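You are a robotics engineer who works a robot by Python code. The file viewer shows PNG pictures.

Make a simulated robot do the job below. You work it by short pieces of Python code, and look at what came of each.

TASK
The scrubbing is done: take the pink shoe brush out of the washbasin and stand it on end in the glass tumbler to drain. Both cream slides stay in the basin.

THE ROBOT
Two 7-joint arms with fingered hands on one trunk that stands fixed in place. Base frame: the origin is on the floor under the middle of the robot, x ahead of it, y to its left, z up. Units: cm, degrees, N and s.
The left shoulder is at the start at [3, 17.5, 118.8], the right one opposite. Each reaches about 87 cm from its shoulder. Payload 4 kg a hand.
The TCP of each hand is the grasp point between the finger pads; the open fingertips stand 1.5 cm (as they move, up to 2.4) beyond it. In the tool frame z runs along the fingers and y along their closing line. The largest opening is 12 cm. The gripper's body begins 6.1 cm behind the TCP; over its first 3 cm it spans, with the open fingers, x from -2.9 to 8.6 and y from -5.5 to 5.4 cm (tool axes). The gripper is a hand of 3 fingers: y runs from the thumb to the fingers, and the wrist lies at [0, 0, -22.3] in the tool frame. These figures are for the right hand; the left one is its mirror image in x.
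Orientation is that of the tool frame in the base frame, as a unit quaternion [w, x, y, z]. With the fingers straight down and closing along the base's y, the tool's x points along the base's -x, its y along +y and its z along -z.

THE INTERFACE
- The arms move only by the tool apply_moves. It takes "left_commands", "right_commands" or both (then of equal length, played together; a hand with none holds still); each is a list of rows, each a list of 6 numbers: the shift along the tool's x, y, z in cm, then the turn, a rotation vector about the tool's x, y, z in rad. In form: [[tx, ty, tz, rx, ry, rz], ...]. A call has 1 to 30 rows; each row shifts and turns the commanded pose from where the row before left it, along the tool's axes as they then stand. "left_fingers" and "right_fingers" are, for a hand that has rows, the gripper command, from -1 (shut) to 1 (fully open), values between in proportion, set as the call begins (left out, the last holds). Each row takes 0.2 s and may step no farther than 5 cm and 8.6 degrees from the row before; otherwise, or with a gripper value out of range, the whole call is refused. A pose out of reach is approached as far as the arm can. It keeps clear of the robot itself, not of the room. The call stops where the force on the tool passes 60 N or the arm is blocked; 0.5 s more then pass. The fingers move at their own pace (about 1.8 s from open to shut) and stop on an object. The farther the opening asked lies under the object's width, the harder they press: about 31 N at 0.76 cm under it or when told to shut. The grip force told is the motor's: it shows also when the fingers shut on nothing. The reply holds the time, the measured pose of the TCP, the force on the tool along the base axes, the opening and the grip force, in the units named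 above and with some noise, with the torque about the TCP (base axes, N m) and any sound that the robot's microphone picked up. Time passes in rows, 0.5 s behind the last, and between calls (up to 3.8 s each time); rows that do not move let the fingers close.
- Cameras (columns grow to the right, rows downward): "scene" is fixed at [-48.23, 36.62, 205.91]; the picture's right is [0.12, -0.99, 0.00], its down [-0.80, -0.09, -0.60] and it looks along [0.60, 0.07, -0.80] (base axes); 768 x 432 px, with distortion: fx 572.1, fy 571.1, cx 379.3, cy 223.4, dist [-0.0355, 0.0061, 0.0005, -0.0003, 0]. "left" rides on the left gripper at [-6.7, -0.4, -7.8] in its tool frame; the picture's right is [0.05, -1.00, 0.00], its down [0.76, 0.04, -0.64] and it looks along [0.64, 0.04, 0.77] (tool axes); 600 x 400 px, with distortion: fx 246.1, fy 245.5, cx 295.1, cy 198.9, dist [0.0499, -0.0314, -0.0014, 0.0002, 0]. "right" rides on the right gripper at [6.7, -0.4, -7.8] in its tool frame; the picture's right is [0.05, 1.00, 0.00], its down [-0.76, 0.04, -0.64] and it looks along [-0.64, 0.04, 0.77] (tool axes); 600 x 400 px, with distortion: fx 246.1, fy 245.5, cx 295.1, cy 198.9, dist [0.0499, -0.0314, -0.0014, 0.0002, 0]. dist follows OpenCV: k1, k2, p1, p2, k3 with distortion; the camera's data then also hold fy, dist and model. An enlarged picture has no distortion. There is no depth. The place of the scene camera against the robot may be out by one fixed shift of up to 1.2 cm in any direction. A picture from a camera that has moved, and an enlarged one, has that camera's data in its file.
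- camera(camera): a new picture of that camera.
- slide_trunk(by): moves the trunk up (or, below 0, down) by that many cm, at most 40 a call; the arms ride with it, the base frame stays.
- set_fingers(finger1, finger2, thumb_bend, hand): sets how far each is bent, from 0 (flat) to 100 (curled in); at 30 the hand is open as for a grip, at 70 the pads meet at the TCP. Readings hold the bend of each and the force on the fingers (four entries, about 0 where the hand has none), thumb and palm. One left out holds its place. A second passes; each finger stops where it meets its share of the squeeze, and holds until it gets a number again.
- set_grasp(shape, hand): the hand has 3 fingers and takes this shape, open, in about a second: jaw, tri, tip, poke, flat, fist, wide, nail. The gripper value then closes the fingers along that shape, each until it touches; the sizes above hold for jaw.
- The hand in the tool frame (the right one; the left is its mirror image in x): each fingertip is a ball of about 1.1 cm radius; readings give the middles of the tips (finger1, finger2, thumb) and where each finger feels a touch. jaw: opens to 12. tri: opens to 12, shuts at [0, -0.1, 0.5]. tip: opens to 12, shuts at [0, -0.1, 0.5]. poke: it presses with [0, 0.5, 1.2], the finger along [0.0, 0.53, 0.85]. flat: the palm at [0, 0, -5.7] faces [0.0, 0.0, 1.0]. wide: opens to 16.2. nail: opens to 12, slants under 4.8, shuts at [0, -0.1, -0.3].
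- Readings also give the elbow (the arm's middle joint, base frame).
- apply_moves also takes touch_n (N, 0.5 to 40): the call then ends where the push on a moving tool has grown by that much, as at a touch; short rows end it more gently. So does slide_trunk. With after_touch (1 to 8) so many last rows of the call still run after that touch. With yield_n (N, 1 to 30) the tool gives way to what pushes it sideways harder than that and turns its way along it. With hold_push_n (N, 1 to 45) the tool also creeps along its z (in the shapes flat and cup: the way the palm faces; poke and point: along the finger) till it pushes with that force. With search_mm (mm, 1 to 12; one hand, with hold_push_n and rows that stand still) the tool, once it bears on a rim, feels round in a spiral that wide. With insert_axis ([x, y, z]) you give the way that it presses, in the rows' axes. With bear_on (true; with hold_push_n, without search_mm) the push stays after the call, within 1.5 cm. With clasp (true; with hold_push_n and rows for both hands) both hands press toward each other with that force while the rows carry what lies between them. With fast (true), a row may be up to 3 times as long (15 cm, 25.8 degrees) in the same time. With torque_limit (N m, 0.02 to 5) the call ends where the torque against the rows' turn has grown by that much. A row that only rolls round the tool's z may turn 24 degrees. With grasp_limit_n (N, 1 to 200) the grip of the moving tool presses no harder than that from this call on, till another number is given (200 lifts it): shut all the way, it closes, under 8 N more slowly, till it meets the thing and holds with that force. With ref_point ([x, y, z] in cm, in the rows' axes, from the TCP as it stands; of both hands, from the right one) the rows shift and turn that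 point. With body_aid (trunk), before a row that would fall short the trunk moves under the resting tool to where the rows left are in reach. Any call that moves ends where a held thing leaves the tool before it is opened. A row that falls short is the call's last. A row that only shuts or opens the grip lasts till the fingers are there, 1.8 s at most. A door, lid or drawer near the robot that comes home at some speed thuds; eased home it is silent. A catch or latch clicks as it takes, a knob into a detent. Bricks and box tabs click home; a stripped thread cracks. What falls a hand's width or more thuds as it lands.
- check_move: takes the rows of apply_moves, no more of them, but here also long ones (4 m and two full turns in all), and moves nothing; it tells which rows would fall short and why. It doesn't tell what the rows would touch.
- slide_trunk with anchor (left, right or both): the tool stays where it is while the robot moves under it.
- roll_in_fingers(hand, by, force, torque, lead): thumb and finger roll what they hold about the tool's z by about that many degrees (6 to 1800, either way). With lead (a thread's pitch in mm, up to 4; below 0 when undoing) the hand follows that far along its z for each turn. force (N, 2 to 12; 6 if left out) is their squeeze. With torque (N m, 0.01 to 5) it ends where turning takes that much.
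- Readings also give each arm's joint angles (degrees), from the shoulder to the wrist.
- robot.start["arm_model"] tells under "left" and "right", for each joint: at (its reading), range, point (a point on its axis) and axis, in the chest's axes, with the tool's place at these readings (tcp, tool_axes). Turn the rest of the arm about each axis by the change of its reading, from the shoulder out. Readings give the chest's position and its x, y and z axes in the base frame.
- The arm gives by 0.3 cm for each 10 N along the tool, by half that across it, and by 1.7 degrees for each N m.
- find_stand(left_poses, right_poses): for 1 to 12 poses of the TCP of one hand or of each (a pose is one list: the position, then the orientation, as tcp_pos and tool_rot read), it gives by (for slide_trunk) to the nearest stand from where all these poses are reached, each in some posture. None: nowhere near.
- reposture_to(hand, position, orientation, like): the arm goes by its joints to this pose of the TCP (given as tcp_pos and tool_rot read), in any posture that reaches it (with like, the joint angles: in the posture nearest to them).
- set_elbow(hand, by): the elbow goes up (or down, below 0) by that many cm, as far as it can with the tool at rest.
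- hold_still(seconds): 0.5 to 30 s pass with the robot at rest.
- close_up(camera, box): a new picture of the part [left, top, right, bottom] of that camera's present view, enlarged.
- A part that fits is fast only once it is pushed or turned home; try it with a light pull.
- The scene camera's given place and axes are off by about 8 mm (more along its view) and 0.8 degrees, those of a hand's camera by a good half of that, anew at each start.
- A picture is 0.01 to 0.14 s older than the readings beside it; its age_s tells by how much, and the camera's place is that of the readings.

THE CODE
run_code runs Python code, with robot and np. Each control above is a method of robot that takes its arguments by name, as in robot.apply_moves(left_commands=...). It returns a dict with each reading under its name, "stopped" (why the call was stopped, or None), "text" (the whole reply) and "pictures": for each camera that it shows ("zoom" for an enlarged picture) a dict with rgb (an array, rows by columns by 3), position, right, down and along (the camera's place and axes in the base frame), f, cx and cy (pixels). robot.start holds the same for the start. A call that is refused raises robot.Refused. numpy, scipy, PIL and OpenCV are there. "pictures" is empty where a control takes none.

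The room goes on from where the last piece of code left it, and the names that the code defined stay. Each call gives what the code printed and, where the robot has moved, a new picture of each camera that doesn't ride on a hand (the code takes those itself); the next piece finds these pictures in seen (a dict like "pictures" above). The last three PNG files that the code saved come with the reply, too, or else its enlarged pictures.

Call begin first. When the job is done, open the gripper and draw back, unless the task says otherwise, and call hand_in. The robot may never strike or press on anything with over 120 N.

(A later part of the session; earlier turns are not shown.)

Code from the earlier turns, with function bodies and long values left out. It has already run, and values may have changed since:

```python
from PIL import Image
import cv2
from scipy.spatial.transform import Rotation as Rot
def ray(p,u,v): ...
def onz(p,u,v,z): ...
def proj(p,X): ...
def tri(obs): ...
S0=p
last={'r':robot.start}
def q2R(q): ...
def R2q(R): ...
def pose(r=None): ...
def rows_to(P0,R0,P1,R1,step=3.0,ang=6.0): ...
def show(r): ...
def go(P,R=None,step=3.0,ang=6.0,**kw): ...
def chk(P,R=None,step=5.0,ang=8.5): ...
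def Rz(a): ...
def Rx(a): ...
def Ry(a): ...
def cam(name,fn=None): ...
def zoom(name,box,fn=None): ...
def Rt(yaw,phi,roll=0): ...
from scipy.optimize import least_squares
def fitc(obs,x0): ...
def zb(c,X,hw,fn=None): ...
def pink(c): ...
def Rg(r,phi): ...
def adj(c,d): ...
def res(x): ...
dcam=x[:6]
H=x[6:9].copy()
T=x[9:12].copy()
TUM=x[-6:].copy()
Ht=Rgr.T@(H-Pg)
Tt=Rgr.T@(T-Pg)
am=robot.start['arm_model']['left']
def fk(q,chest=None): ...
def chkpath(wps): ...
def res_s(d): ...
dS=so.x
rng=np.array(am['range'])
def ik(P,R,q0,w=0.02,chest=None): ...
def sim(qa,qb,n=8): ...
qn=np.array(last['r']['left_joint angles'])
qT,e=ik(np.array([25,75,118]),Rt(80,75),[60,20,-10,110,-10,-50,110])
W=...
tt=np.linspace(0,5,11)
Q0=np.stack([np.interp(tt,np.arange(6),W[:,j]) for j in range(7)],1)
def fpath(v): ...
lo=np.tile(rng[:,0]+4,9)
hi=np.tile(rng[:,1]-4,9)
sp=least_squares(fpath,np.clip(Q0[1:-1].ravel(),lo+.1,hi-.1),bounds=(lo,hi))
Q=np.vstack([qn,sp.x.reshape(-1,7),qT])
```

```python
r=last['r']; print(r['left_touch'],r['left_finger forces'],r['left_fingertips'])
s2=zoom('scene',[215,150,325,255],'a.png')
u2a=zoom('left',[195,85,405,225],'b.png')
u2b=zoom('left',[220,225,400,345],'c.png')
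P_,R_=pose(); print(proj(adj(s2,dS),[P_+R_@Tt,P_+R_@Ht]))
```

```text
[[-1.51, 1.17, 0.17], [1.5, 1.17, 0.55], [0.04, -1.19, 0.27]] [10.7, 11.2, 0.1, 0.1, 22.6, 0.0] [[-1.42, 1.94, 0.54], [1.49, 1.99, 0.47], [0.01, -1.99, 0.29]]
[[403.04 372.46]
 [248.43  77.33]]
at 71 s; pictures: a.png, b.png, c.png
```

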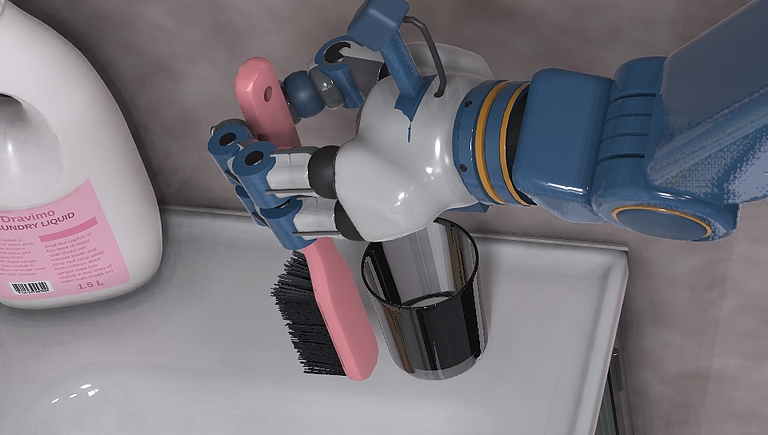

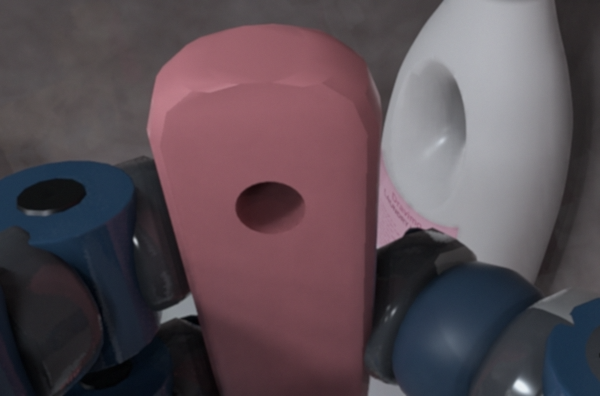

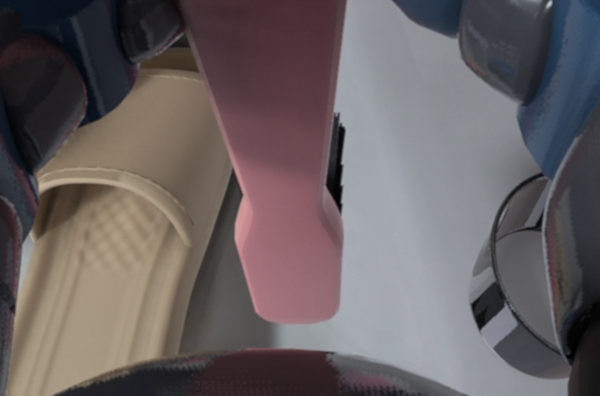

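```python
P_,R_=pose()
Hh,e1=tri([(adj(s2,dS),268,94),(adj(u2a,dcam),270,207)])
Th,e2=tri([(adj(s2,dS),368,377),(adj(u2b,dcam),297,324)])
Ht2=R_.T@(Hh-P_);Tt2=R_.T@(Th-P_)
print(Hh,e1,Ht2,Th,e2,Tt2,np.linalg.norm(Th-Hh),np.linalg.norm(T-H))
a2=(Tt2-Ht2)/np.linalg.norm(Tt2-Ht2); print(a2,np.degrees(np.arcsin(a2[2])), R_@a2)
# overlay a box model of the head
def model(Ht_,Tt_,roll=0,bl=3.6,w=1.4):
    a=(Tt_-Ht_)/np.linalg.norm(Tt_-Ht_); y=np.array([0,1.,0]); y-=a*(a@y); y/=np.linalg.norm(y); b=np.cross(a,y)
    rr=np.radians(roll); y,b=y*np.cos(rr)+b*np.sin(rr), b*np.cos(rr)-y*np.sin(rr)
    return a,y,b
def overlay(c,d,P_,R_,Ht_,Tt_,fn,roll=0,bl=3.6,w=1.4,tum=True):
    a,y,b=model(Ht_,Tt_,roll); im=c['rgb'].copy(); c=adj(c,d)
    def L(A,B,col):
        uv=proj(c,[A,B]); cv2.line(im,tuple(int(t) for t in uv[0]),tuple(int(t) for t in uv[1]),col,1,cv2.LINE_AA)
    C=lambda s_,yy,bb: P_+R_@(Tt_-a*s_+y*yy+b*bb)
    for s_ in (0.8,9.3):
        cs=[C(s_,-w,0),C(s_,w,0),C(s_,w,bl),C(s_,-w,bl)]
        for i in range(4): L(cs[i],cs[(i+1)%4],(0,255,0))
    for yy in (-w,w):
        for bb in (0,bl): L(C(0.8,yy,bb),C(9.3,yy,bb),(0,255,0))
    L(P_+R_@Ht_,P_+R_@Tt_,(255,255,0))
    if tum:
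        th=np.linspace(0,2*np.pi,25)
        for zz,rr in ((TUM[2],TUM[3]),(TUM[4],TUM[5])):
            cs=np.stack([TUM[0]+rr*np.cos(th),TUM[1]+rr*np.sin(th),zz+0*th],1)
            for i in range(24): L(cs[i],cs[i+1],(0,255,255))
    Image.fromarray(im).save(fn)
s2b=zoom('scene',[235,195,305,250])
overlay(s2b,dS,P_,R_,Ht2,Tt2,'a.png',roll=5)
overlay(u2b,dcam,P_,R_,Ht2,Tt2,'b.png',roll=5)
```

```text
[ 24.7   74.17 120.82] [0.07, 0.07] [-2.88  0.22 -1.62] [24.77 73.4  96.86] [0.01, 0.01] [20.45 -0.04  3.88] 23.96752965464339 23.458724139923707
[ 0.97 -0.01  0.23] 13.270128426406599 [ 0.   -0.03 -1.  ]
at 71 s; pictures: a.png, b.png
```

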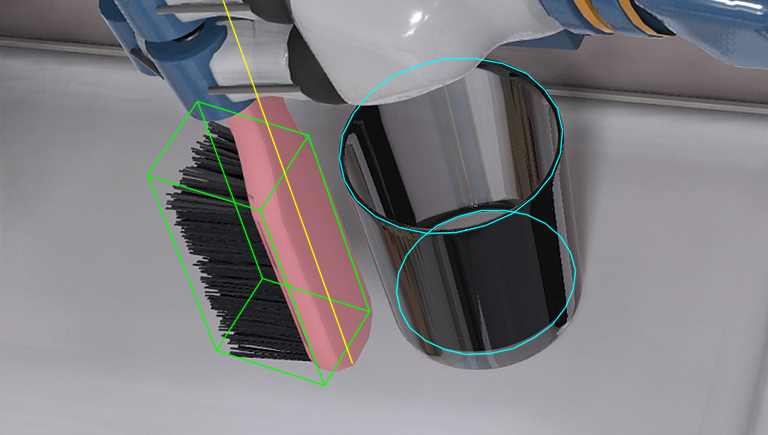

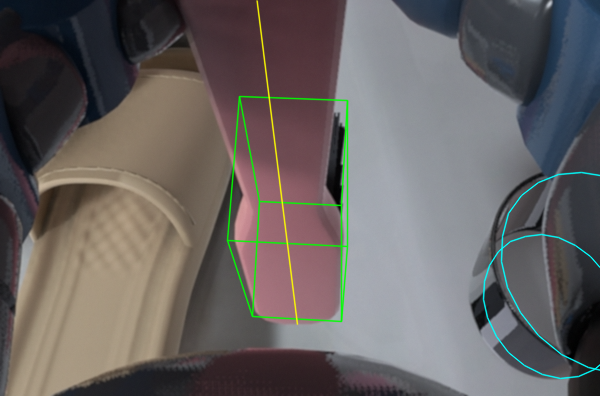

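```python
a2,y2,b2=model(Ht2,Tt2,5)
Ct=Tt2+1.8*b2   # centre of the head's section at the tip, tool frame
P_,R_=pose()
aw=R_@a2; rv=np.cross(aw,[0,0,-1.]); RI=Rot.from_rotvec(rv).as_matrix()@R_
print(RI@a2)
Pt=np.array([36.2,73.7,96.0])-RI@Ct; print(Pt)
chkpath([(Pt,RI),(Pt-[0,0,11.5],RI)])
go(Pt,RI,step=1.2,touch_n=3)
P_,R_=pose()
u3=cam('left','c.png')
u3b=zoom('left',[220,225,400,345]); s3=zoom('scene',[235,178,315,246])
overlay(s3,dS,P_,R_,Ht2,Tt2,'a.png',roll=5); overlay(u3b,dcam,P_,R_,Ht2,Tt2,'b.png',roll=5)
print(P_+R_@Ct, last['r']['left_touch'])
```

```text
[ 0. -0. -1.]
[ 36.07  72.83 116.79]
6 every row is in reach
stopped None | pos [36.03, 72.76, 116.66] rot [0.476, -0.501, 0.602, 0.401] F [-0.2, 0.5, -1.3] T [-0.01, -0.03, 0.0] w 1.73 gf 22.4
   joints [39.4, 21.7, -8.9, 104.6, 43.9, -51.2, 54.7] elbow [14.76, 37.27, 143.04] chest [0.02, 0.02, 118.75] ff [10.1, 10.8, 0.1, 0.1, 21.2, 0.0]
[36.27 73.69 95.87] [[-1.5, 1.12, 0.21], [1.51, 1.2, 0.41], [0.0, -1.22, 0.29]]
at 76 s; pictures: scene, c.png, a.png, b.png
```

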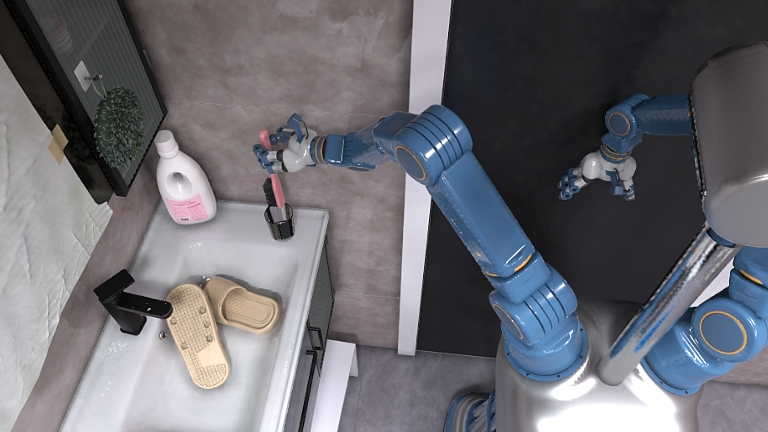

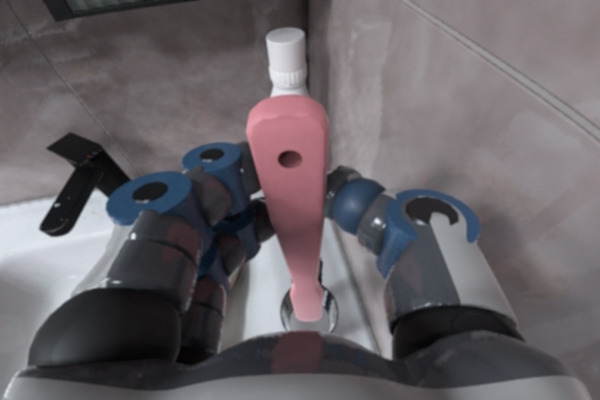

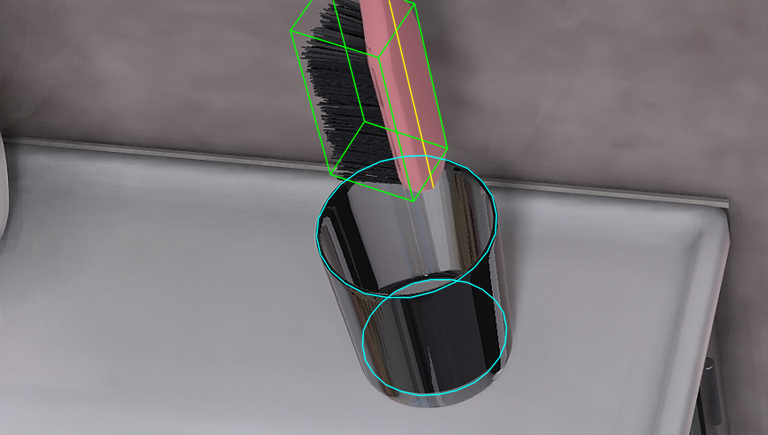

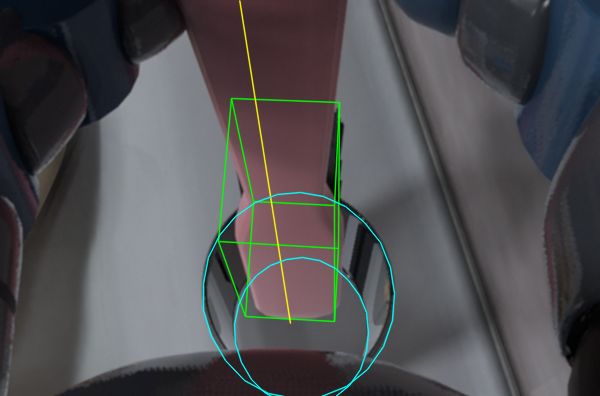

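```python
P_,R_=pose()
go(Pt-[0,0,6.0],RI,step=0.5,touch_n=2)
P_,R_=pose()
u4b=zoom('left',[220,225,400,345]); s4=zoom('scene',[235,178,315,246])
overlay(s4,dS,P_,R_,Ht2,Tt2,'a.png',roll=5); overlay(u4b,dcam,P_,R_,Ht2,Tt2,'b.png',roll=5)
print(P_+R_@Ct, last['r']['left_touch'])
```

```text
stopped None | pos [36.39, 73.14, 111.0] rot [0.472, -0.5, 0.604, 0.403] F [0.3, -0.3, -0.9] T [0.0, -0.02, 0.02] w 1.74 gf 21.9
   joints [41.2, 29.1, -9.1, 103.8, 39.6, -54.9, 61.5] elbow [17.25, 39.06, 139.84] chest [0.03, 0.03, 118.75] ff [9.8, 11.9, 0.1, 0.0, 22.2, 0.0]
[36.43 74.02 90.21] [[-1.53, 1.18, 0.21], [1.5, 1.21, 0.44], [0.06, -1.17, 0.31]]
at 79 s; pictures: scene, a.png, b.png
```

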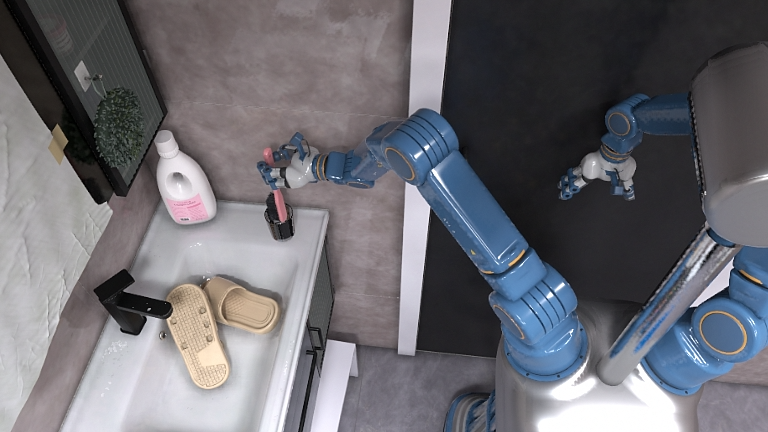

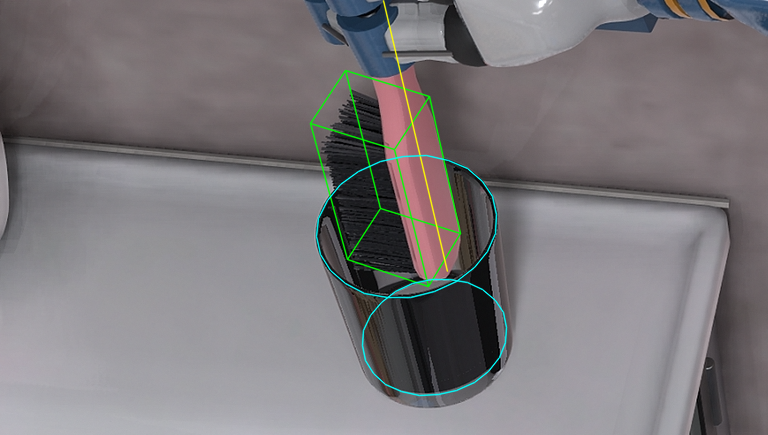

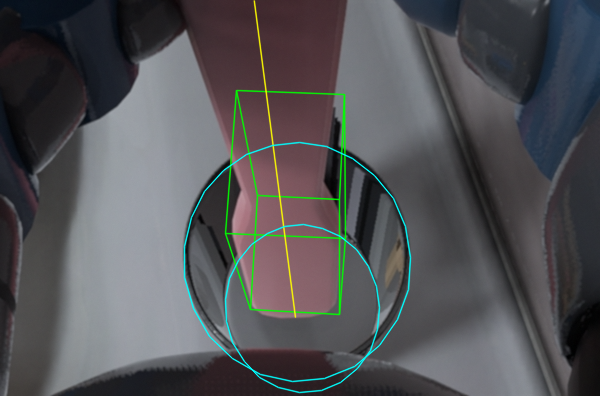

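```python
go(Pt+[0.05,-0.25,-10.0],RI,step=0.5,touch_n=2)
P_,R_=pose(); print(P_+R_@Ct)
r=robot.hold_still(seconds=1); last['r']=r; print(r['left_mean force'])
P_,R_=pose()
r=go(P_+[0,0,-1.6],R_,step=0.15,touch_n=1.5)
r=robot.hold_still(seconds=1); last['r']=r; print(r['left_mean force'],r['left_touch'])
P_,R_=pose(); print(P_+R_@Ct)
u5b=zoom('left',[220,225,400,345]); s5=zoom('scene',[235,178,315,246])
overlay(s5,dS,P_,R_,Ht2,Tt2,'a.png',roll=5); overlay(u5b,dcam,P_,R_,Ht2,Tt2,'b.png',roll=5)
```

```text
stopped None | pos [35.74, 72.22, 106.69] rot [0.471, -0.502, 0.605, 0.401] F [0.5, 0.4, -1.6] T [0.0, -0.01, 0.0] w 1.77 gf 22.1
   joints [42.4, 34.0, -9.0, 104.6, 36.9, -58.4, 66.7] elbow [18.59, 40.12, 137.93] chest [0.03, 0.03, 118.75] ff [9.7, 11.5, 0.1, 0.0, 22.3, 0.0]
[35.81 72.97 85.89]
[0.15, -0.02, -0.85]
stopped stopped in row 10 (left hand): the force on the tool changed by as much as was asked; the commanded pose now lies on the row's line, as far along as the tool got | pos [36.06, 72.35, 105.84] rot [0.47, -0.503, 0.605, 0.401] F [0.5, 0.6, 0.3] T [0.01, -0.03, 0.01] w 1.77 gf 22.3
   joints [42.6, 35.4, -9.0, 104.1, 36.5, -59.0, 67.4] elbow [19.19, 40.75, 137.15] chest [0.02, 0.01, 118.75] ff [9.7, 11.5, 0.0, 0.0, 22.1, 0.1]
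[0.13, 0.26, -0.7] [[-1.49, 1.16, 0.06], [1.55, 1.18, 0.5], [0.03, -1.2, 0.32]]
[36.12 73.08 85.06]
at 86 s; pictures: scene, a.png, b.png
```

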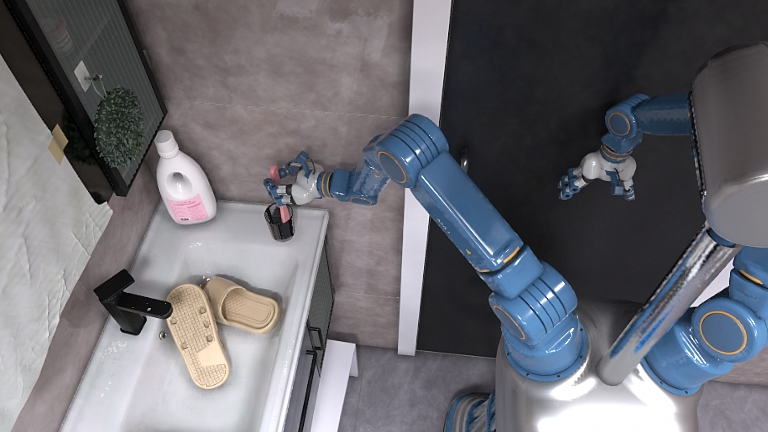

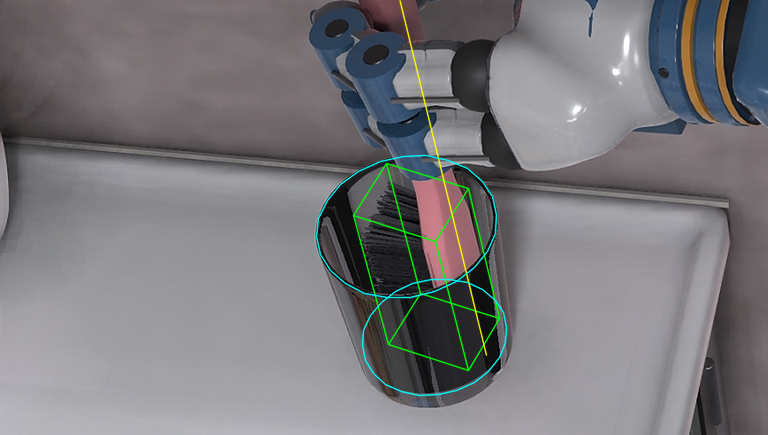

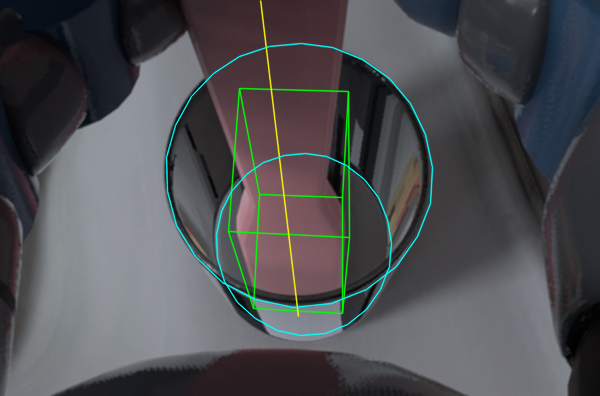

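```python
P_,R_=pose()
tipw=P_+R_@Tt2
hdg=R_[:,2].copy(); hdg[2]=0; hdg/=np.linalg.norm(hdg)
axr=np.cross([0,0,1.],hdg)
dR=Rot.from_rotvec(axr*np.radians(7)).as_matrix()
R2=dR@R_; P2=tipw+0.25*hdg+[0,0,0.25]-R2@Tt2
print(P_,P2,R2@a2)
go(P2,R2,step=0.3,ang=0.8,touch_n=2.5)
r=robot.hold_still(seconds=1); last['r']=r; print(r['left_mean force'])
P_,R_=pose(); print('tip',P_+R_@Tt2)
r=go(P_+[0,0,-1.2],R_,step=0.1,touch_n=2.2)
r=robot.hold_still(seconds=1); last['r']=r; print(r['left_mean force'],r['left_touch'])
P_,R_=pose(); print('tip',P_+R_@Tt2)
u6b=zoom('left',[220,225,400,345]); s6=zoom('scene',[235,178,315,246])
overlay(s6,dS,P_,R_,Ht2,Tt2,'a.png',roll=5); overlay(u6b,dcam,P_,R_,Ht2,Tt2,'b.png',roll=5)
```

```text
[ 36.06  72.37 105.86] [ 36.53  75.1  105.82] [-0.02 -0.13 -0.99]
stopped None | pos [36.32, 75.09, 105.85] rot [0.437, -0.525, 0.63, 0.37] F [0.6, 0.0, -1.5] T [-0.01, 0.01, -0.01] w 1.77 gf 22.1
   joints [44.1, 34.6, -9.3, 97.4, 41.6, -46.6, 61.0] elbow [18.3, 40.61, 137.08] chest [0.02, 0.02, 118.75] ff [9.4, 11.4, 0.0, 0.1, 21.7, 0.1]
[0.1, -0.15, -0.44]
tip [35.6  71.76 85.33]
stopped stopped in row 3 (left hand): the force on the tool changed by as much as was asked; the commanded pose now lies on the row's line, as far along as the tool got | pos [36.3, 75.06, 105.8] rot [0.437, -0.525, 0.63, 0.37] F [-0.2, -0.8, 1.6] T [-0.02, 0.0, 0.02] w 1.72 gf 21.9
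   joints [44.1, 34.7, -9.3, 97.4, 41.5, -46.6, 61.1] elbow [18.05, 40.73, 137.24] chest [0.01, 0.0, 118.75] ff [9.8, 10.9, 0.0, 0.0, 21.5, 0.0]
[0.02, -0.01, 1.35] [[-1.51, 1.21, 0.23], [1.49, 1.21, 0.51], [-0.03, -1.19, 0.33]]
tip [35.59 71.74 85.27]
at 92 s; pictures: scene, a.png, b.png
```

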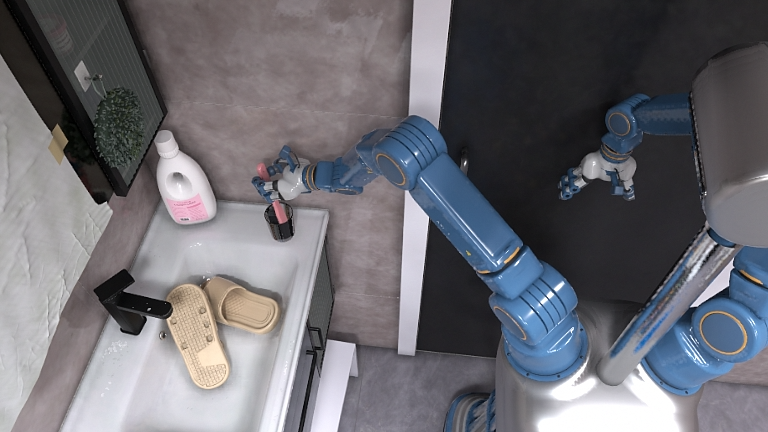

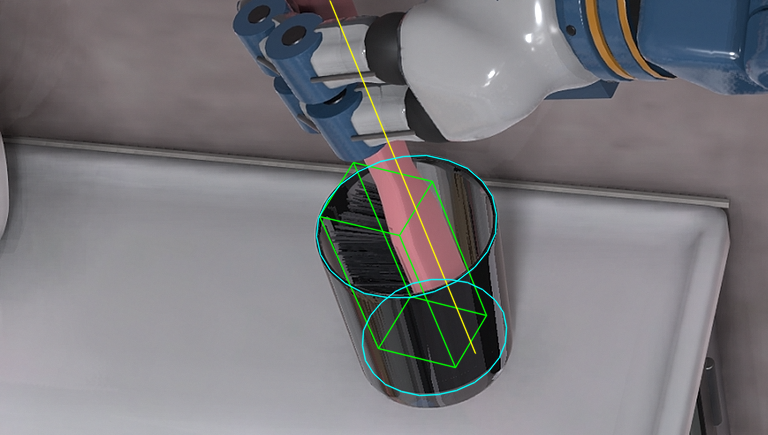

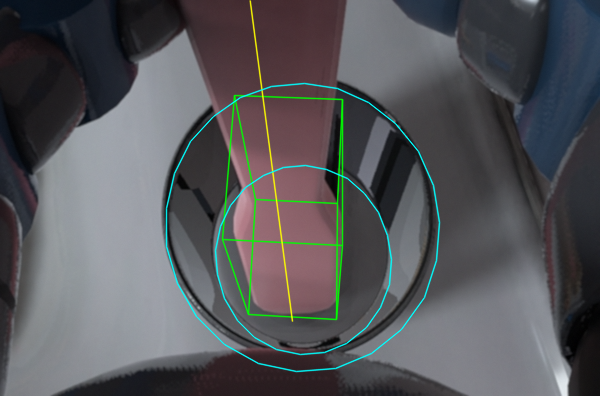

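```python
for f_ in (-0.6,-0.4,-0.05):
    r=robot.apply_moves(left_commands=[[0]*6]*4,left_fingers=f_); last['r']=r; show(r)
u7=cam('left','a.png'); s7=zoom('scene',[225,150,325,250],'b.png')
```

```text
stopped None | pos [36.32, 75.01, 105.71] rot [0.436, -0.526, 0.629, 0.371] F [-0.4, -0.2, -0.8] T [-0.02, 0.03, 0.01] w 2.38 gf 0.1
   joints [44.1, 34.8, -9.3, 97.2, 41.5, -46.5, 61.1] elbow [18.05, 40.73, 137.24] chest [0.02, 0.02, 118.75] ff [0.0, 0.0, 0.0, 0.0, 0.1, 0.0]
stopped None | pos [36.31, 75.01, 105.72] rot [0.437, -0.525, 0.63, 0.37] F [0.6, 0.2, 0.0] T [-0.02, -0.01, 0.0] w 3.47 gf 0.1
   joints [44.1, 34.8, -9.3, 97.2, 41.5, -46.5, 61.1] elbow [18.05, 40.73, 137.24] chest [0.02, 0.02, 118.75] ff [0.0, 0.0, 0.1, 0.0, 0.0, 0.1]
stopped None | pos [36.31, 75.01, 105.72] rot [0.437, -0.525, 0.63, 0.37] F [0.4, -0.8, 1.1] T [-0.01, 0.01, -0.01] w 5.68 gf 0.1
   joints [44.1, 34.8, -9.3, 97.2, 41.5, -46.5, 61.1] elbow [18.05, 40.73, 137.24] chest [0.02, 0.02, 118.75] ff [0.0, 0.1, 0.1, 0.0, 0.1, 0.0]
at 96 s; pictures: scene, a.png, b.png
```

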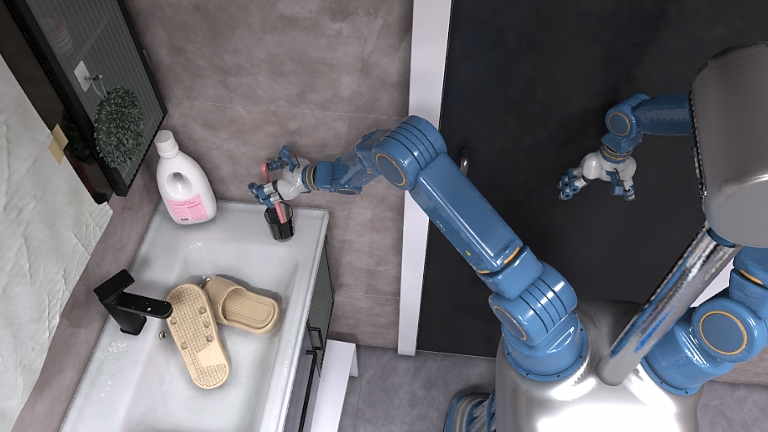

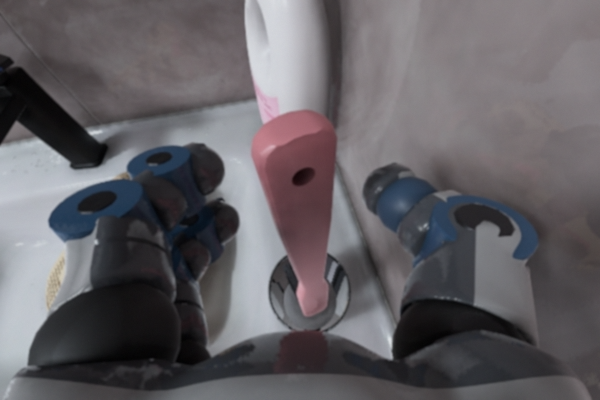

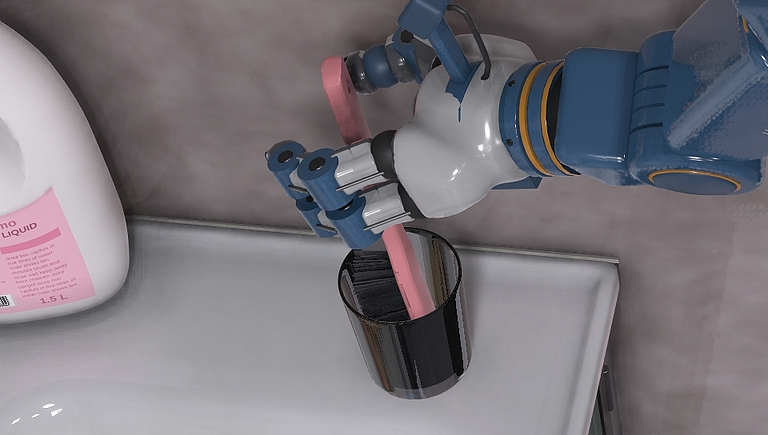

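```python
P_,R_=pose()
go(P_-9*R_[:,2],R_,step=0.8,touch_n=4)
chk([28,60,114],Rt(75,65))
go([28,60,114],Rt(75,65),step=1.5,ang=3)
r=robot.apply_moves(left_commands=[[0]*6]*3,left_fingers=1); last['r']=r
r=robot.hold_still(seconds=4); last['r']=r; show(r)
f1=cam('left','a.png'); sf=zoom('scene',[130,150,340,400],'b.png'); sg=zoom('scene',[235,155,320,248],'c.png')
```

```text
stopped None | pos [34.9, 66.62, 108.81] rot [0.438, -0.524, 0.63, 0.37] F [0.4, 0.2, 0.1] T [0.0, 0.0, 0.03] w 5.68 gf 0.1
   joints [37.8, 24.4, -7.8, 115.7, 44.4, -56.4, 62.0] elbow [16.19, 37.53, 142.23] chest [0.02, 0.0, 118.75] ff [0.1, 0.0, 0.1, 0.0, 0.1, 0.1]
every row is in reach
left fingertips at the last pose, as now bent (base frame): [[24.6, 62.2, 115.2], [24.3, 61.0, 112.5], [32.1, 59.5, 113.9]]
stopped None | pos [27.96, 60.1, 114.08] rot [0.424, -0.514, 0.672, 0.324] F [1.1, 0.8, 0.3] T [0.02, 0.01, 0.01] w 5.68 gf 0.1
   joints [37.5, 2.5, -8.3, 135.8, 41.6, -49.3, 58.8] elbow [6.66, 32.22, 148.82] chest [-0.0, 0.01, 118.75] ff [0.0, 0.1, 0.0, 0.0, 0.1, 0.0]
stopped None | pos [27.97, 60.22, 114.14] rot [0.424, -0.515, 0.671, 0.324] F [0.6, 0.1, -0.2] T [0.01, -0.01, 0.06] w 11.96 gf 0.0
   joints [37.6, 2.5, -8.4, 135.6, 41.6, -49.3, 58.8] elbow [6.79, 31.85, 148.66] chest [0.01, 0.01, 118.75] ff [0.1, 0.1, 0.1, 0.0, 0.0, 0.0]
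at 108 s; pictures: scene, a.png, b.png, c.png
```

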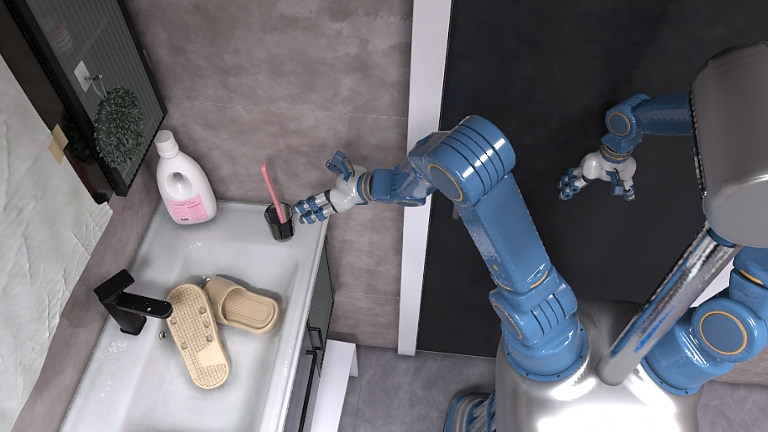

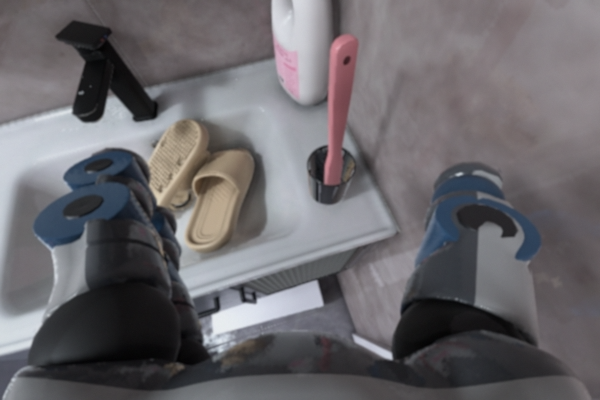

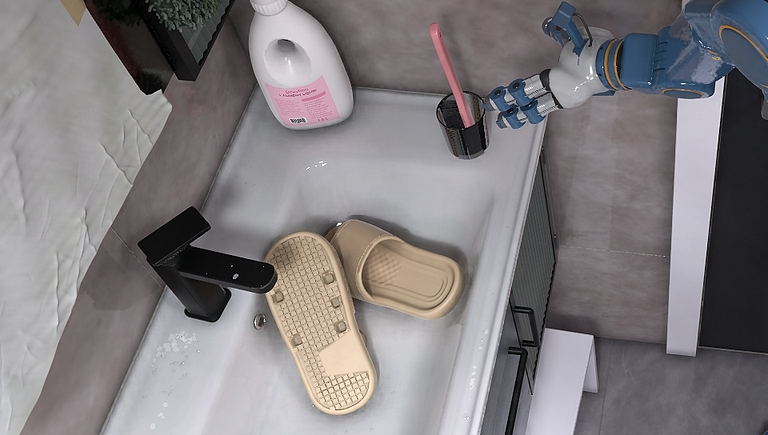

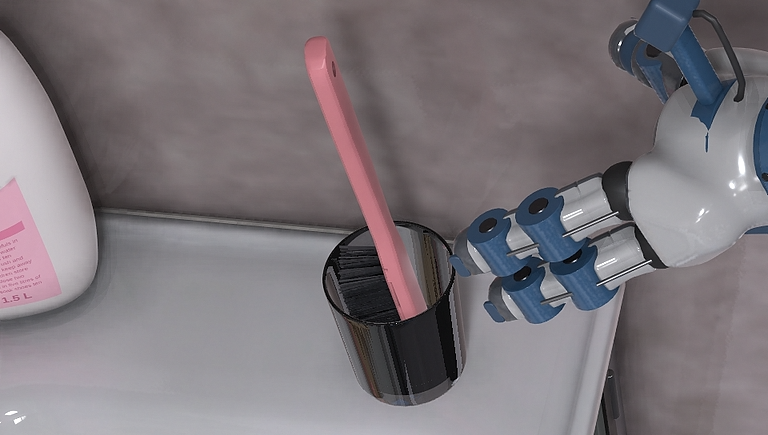

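```python
Hf,e=tri([(adj(sg,dS),334,69),(adj(f1,dcam),347,61)]); print('hole',Hf,e)
foot=np.array([35.6,71.8,85.1]); d=Hf-foot; print('tilt',np.degrees(np.arccos(d[2]/np.linalg.norm(d))),np.linalg.norm(d))
r=robot.hold_still(seconds=5); last['r']=r
sg2=zoom('scene',[235,155,320,248])
m1,m2=pink(sg),pink(sg2)
m1[:,:200]=False;m2[:,:200]=False
print('pink centroid',np.argwhere(m1).mean(0),np.argwhere(m2).mean(0))
now=cam('scene')
A_=S0['rgb'][120:410,80:340];B_=now['rgb'][120:410,80:340]
D_=np.clip(np.abs(A_.astype(int)-B_.astype(int))*3,0,255).astype(np.uint8)
Image.fromarray(np.hstack([A_,B_,D_])).resize((1560,580)).save('a.png')
```

```text
hole [ 36.38  73.86 108.71] [0.03, 0.03]
tilt 5.327622009110549 23.71245899528292
pink centroid [173.81 361.2 ] [173.82 361.18]
at 113 s; pictures: scene, a.png
```

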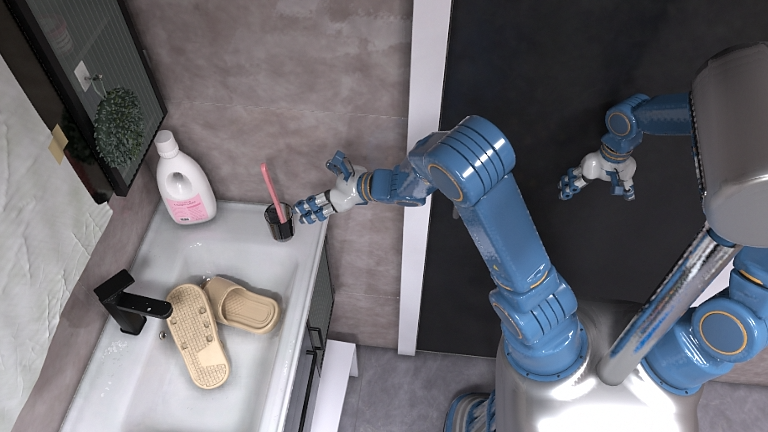

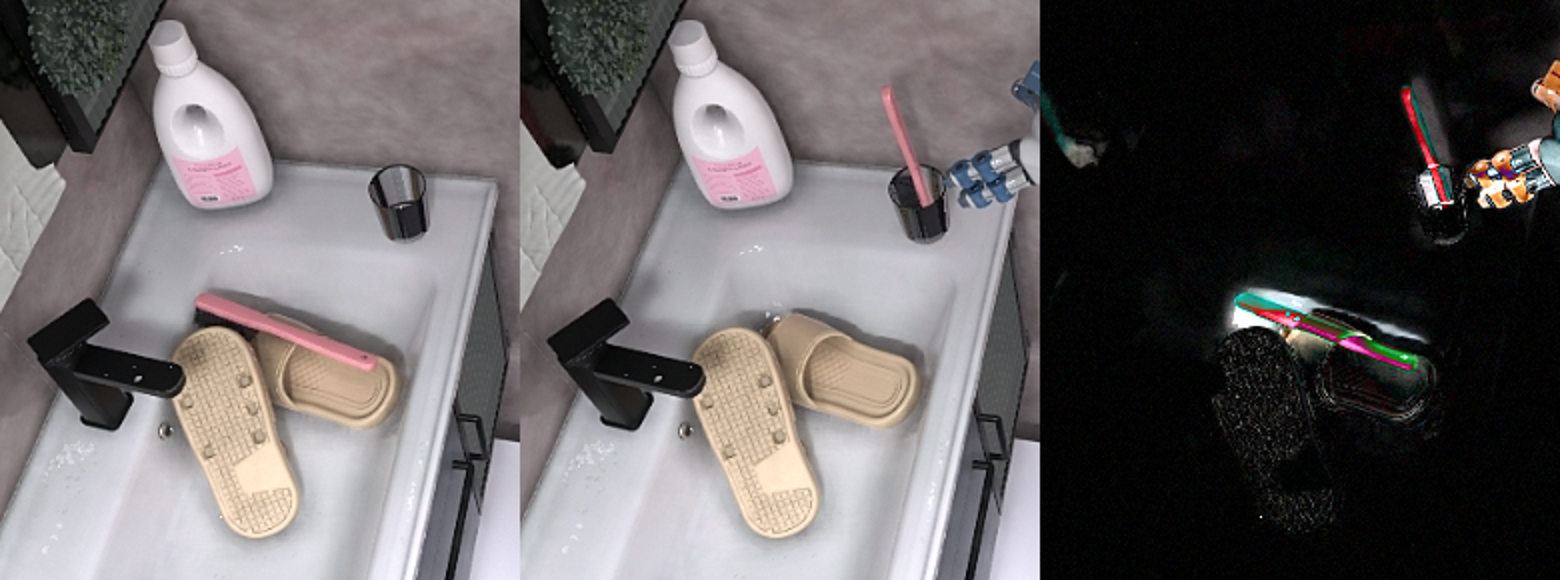

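Request:
hand_in()

```text
Handed in.
```

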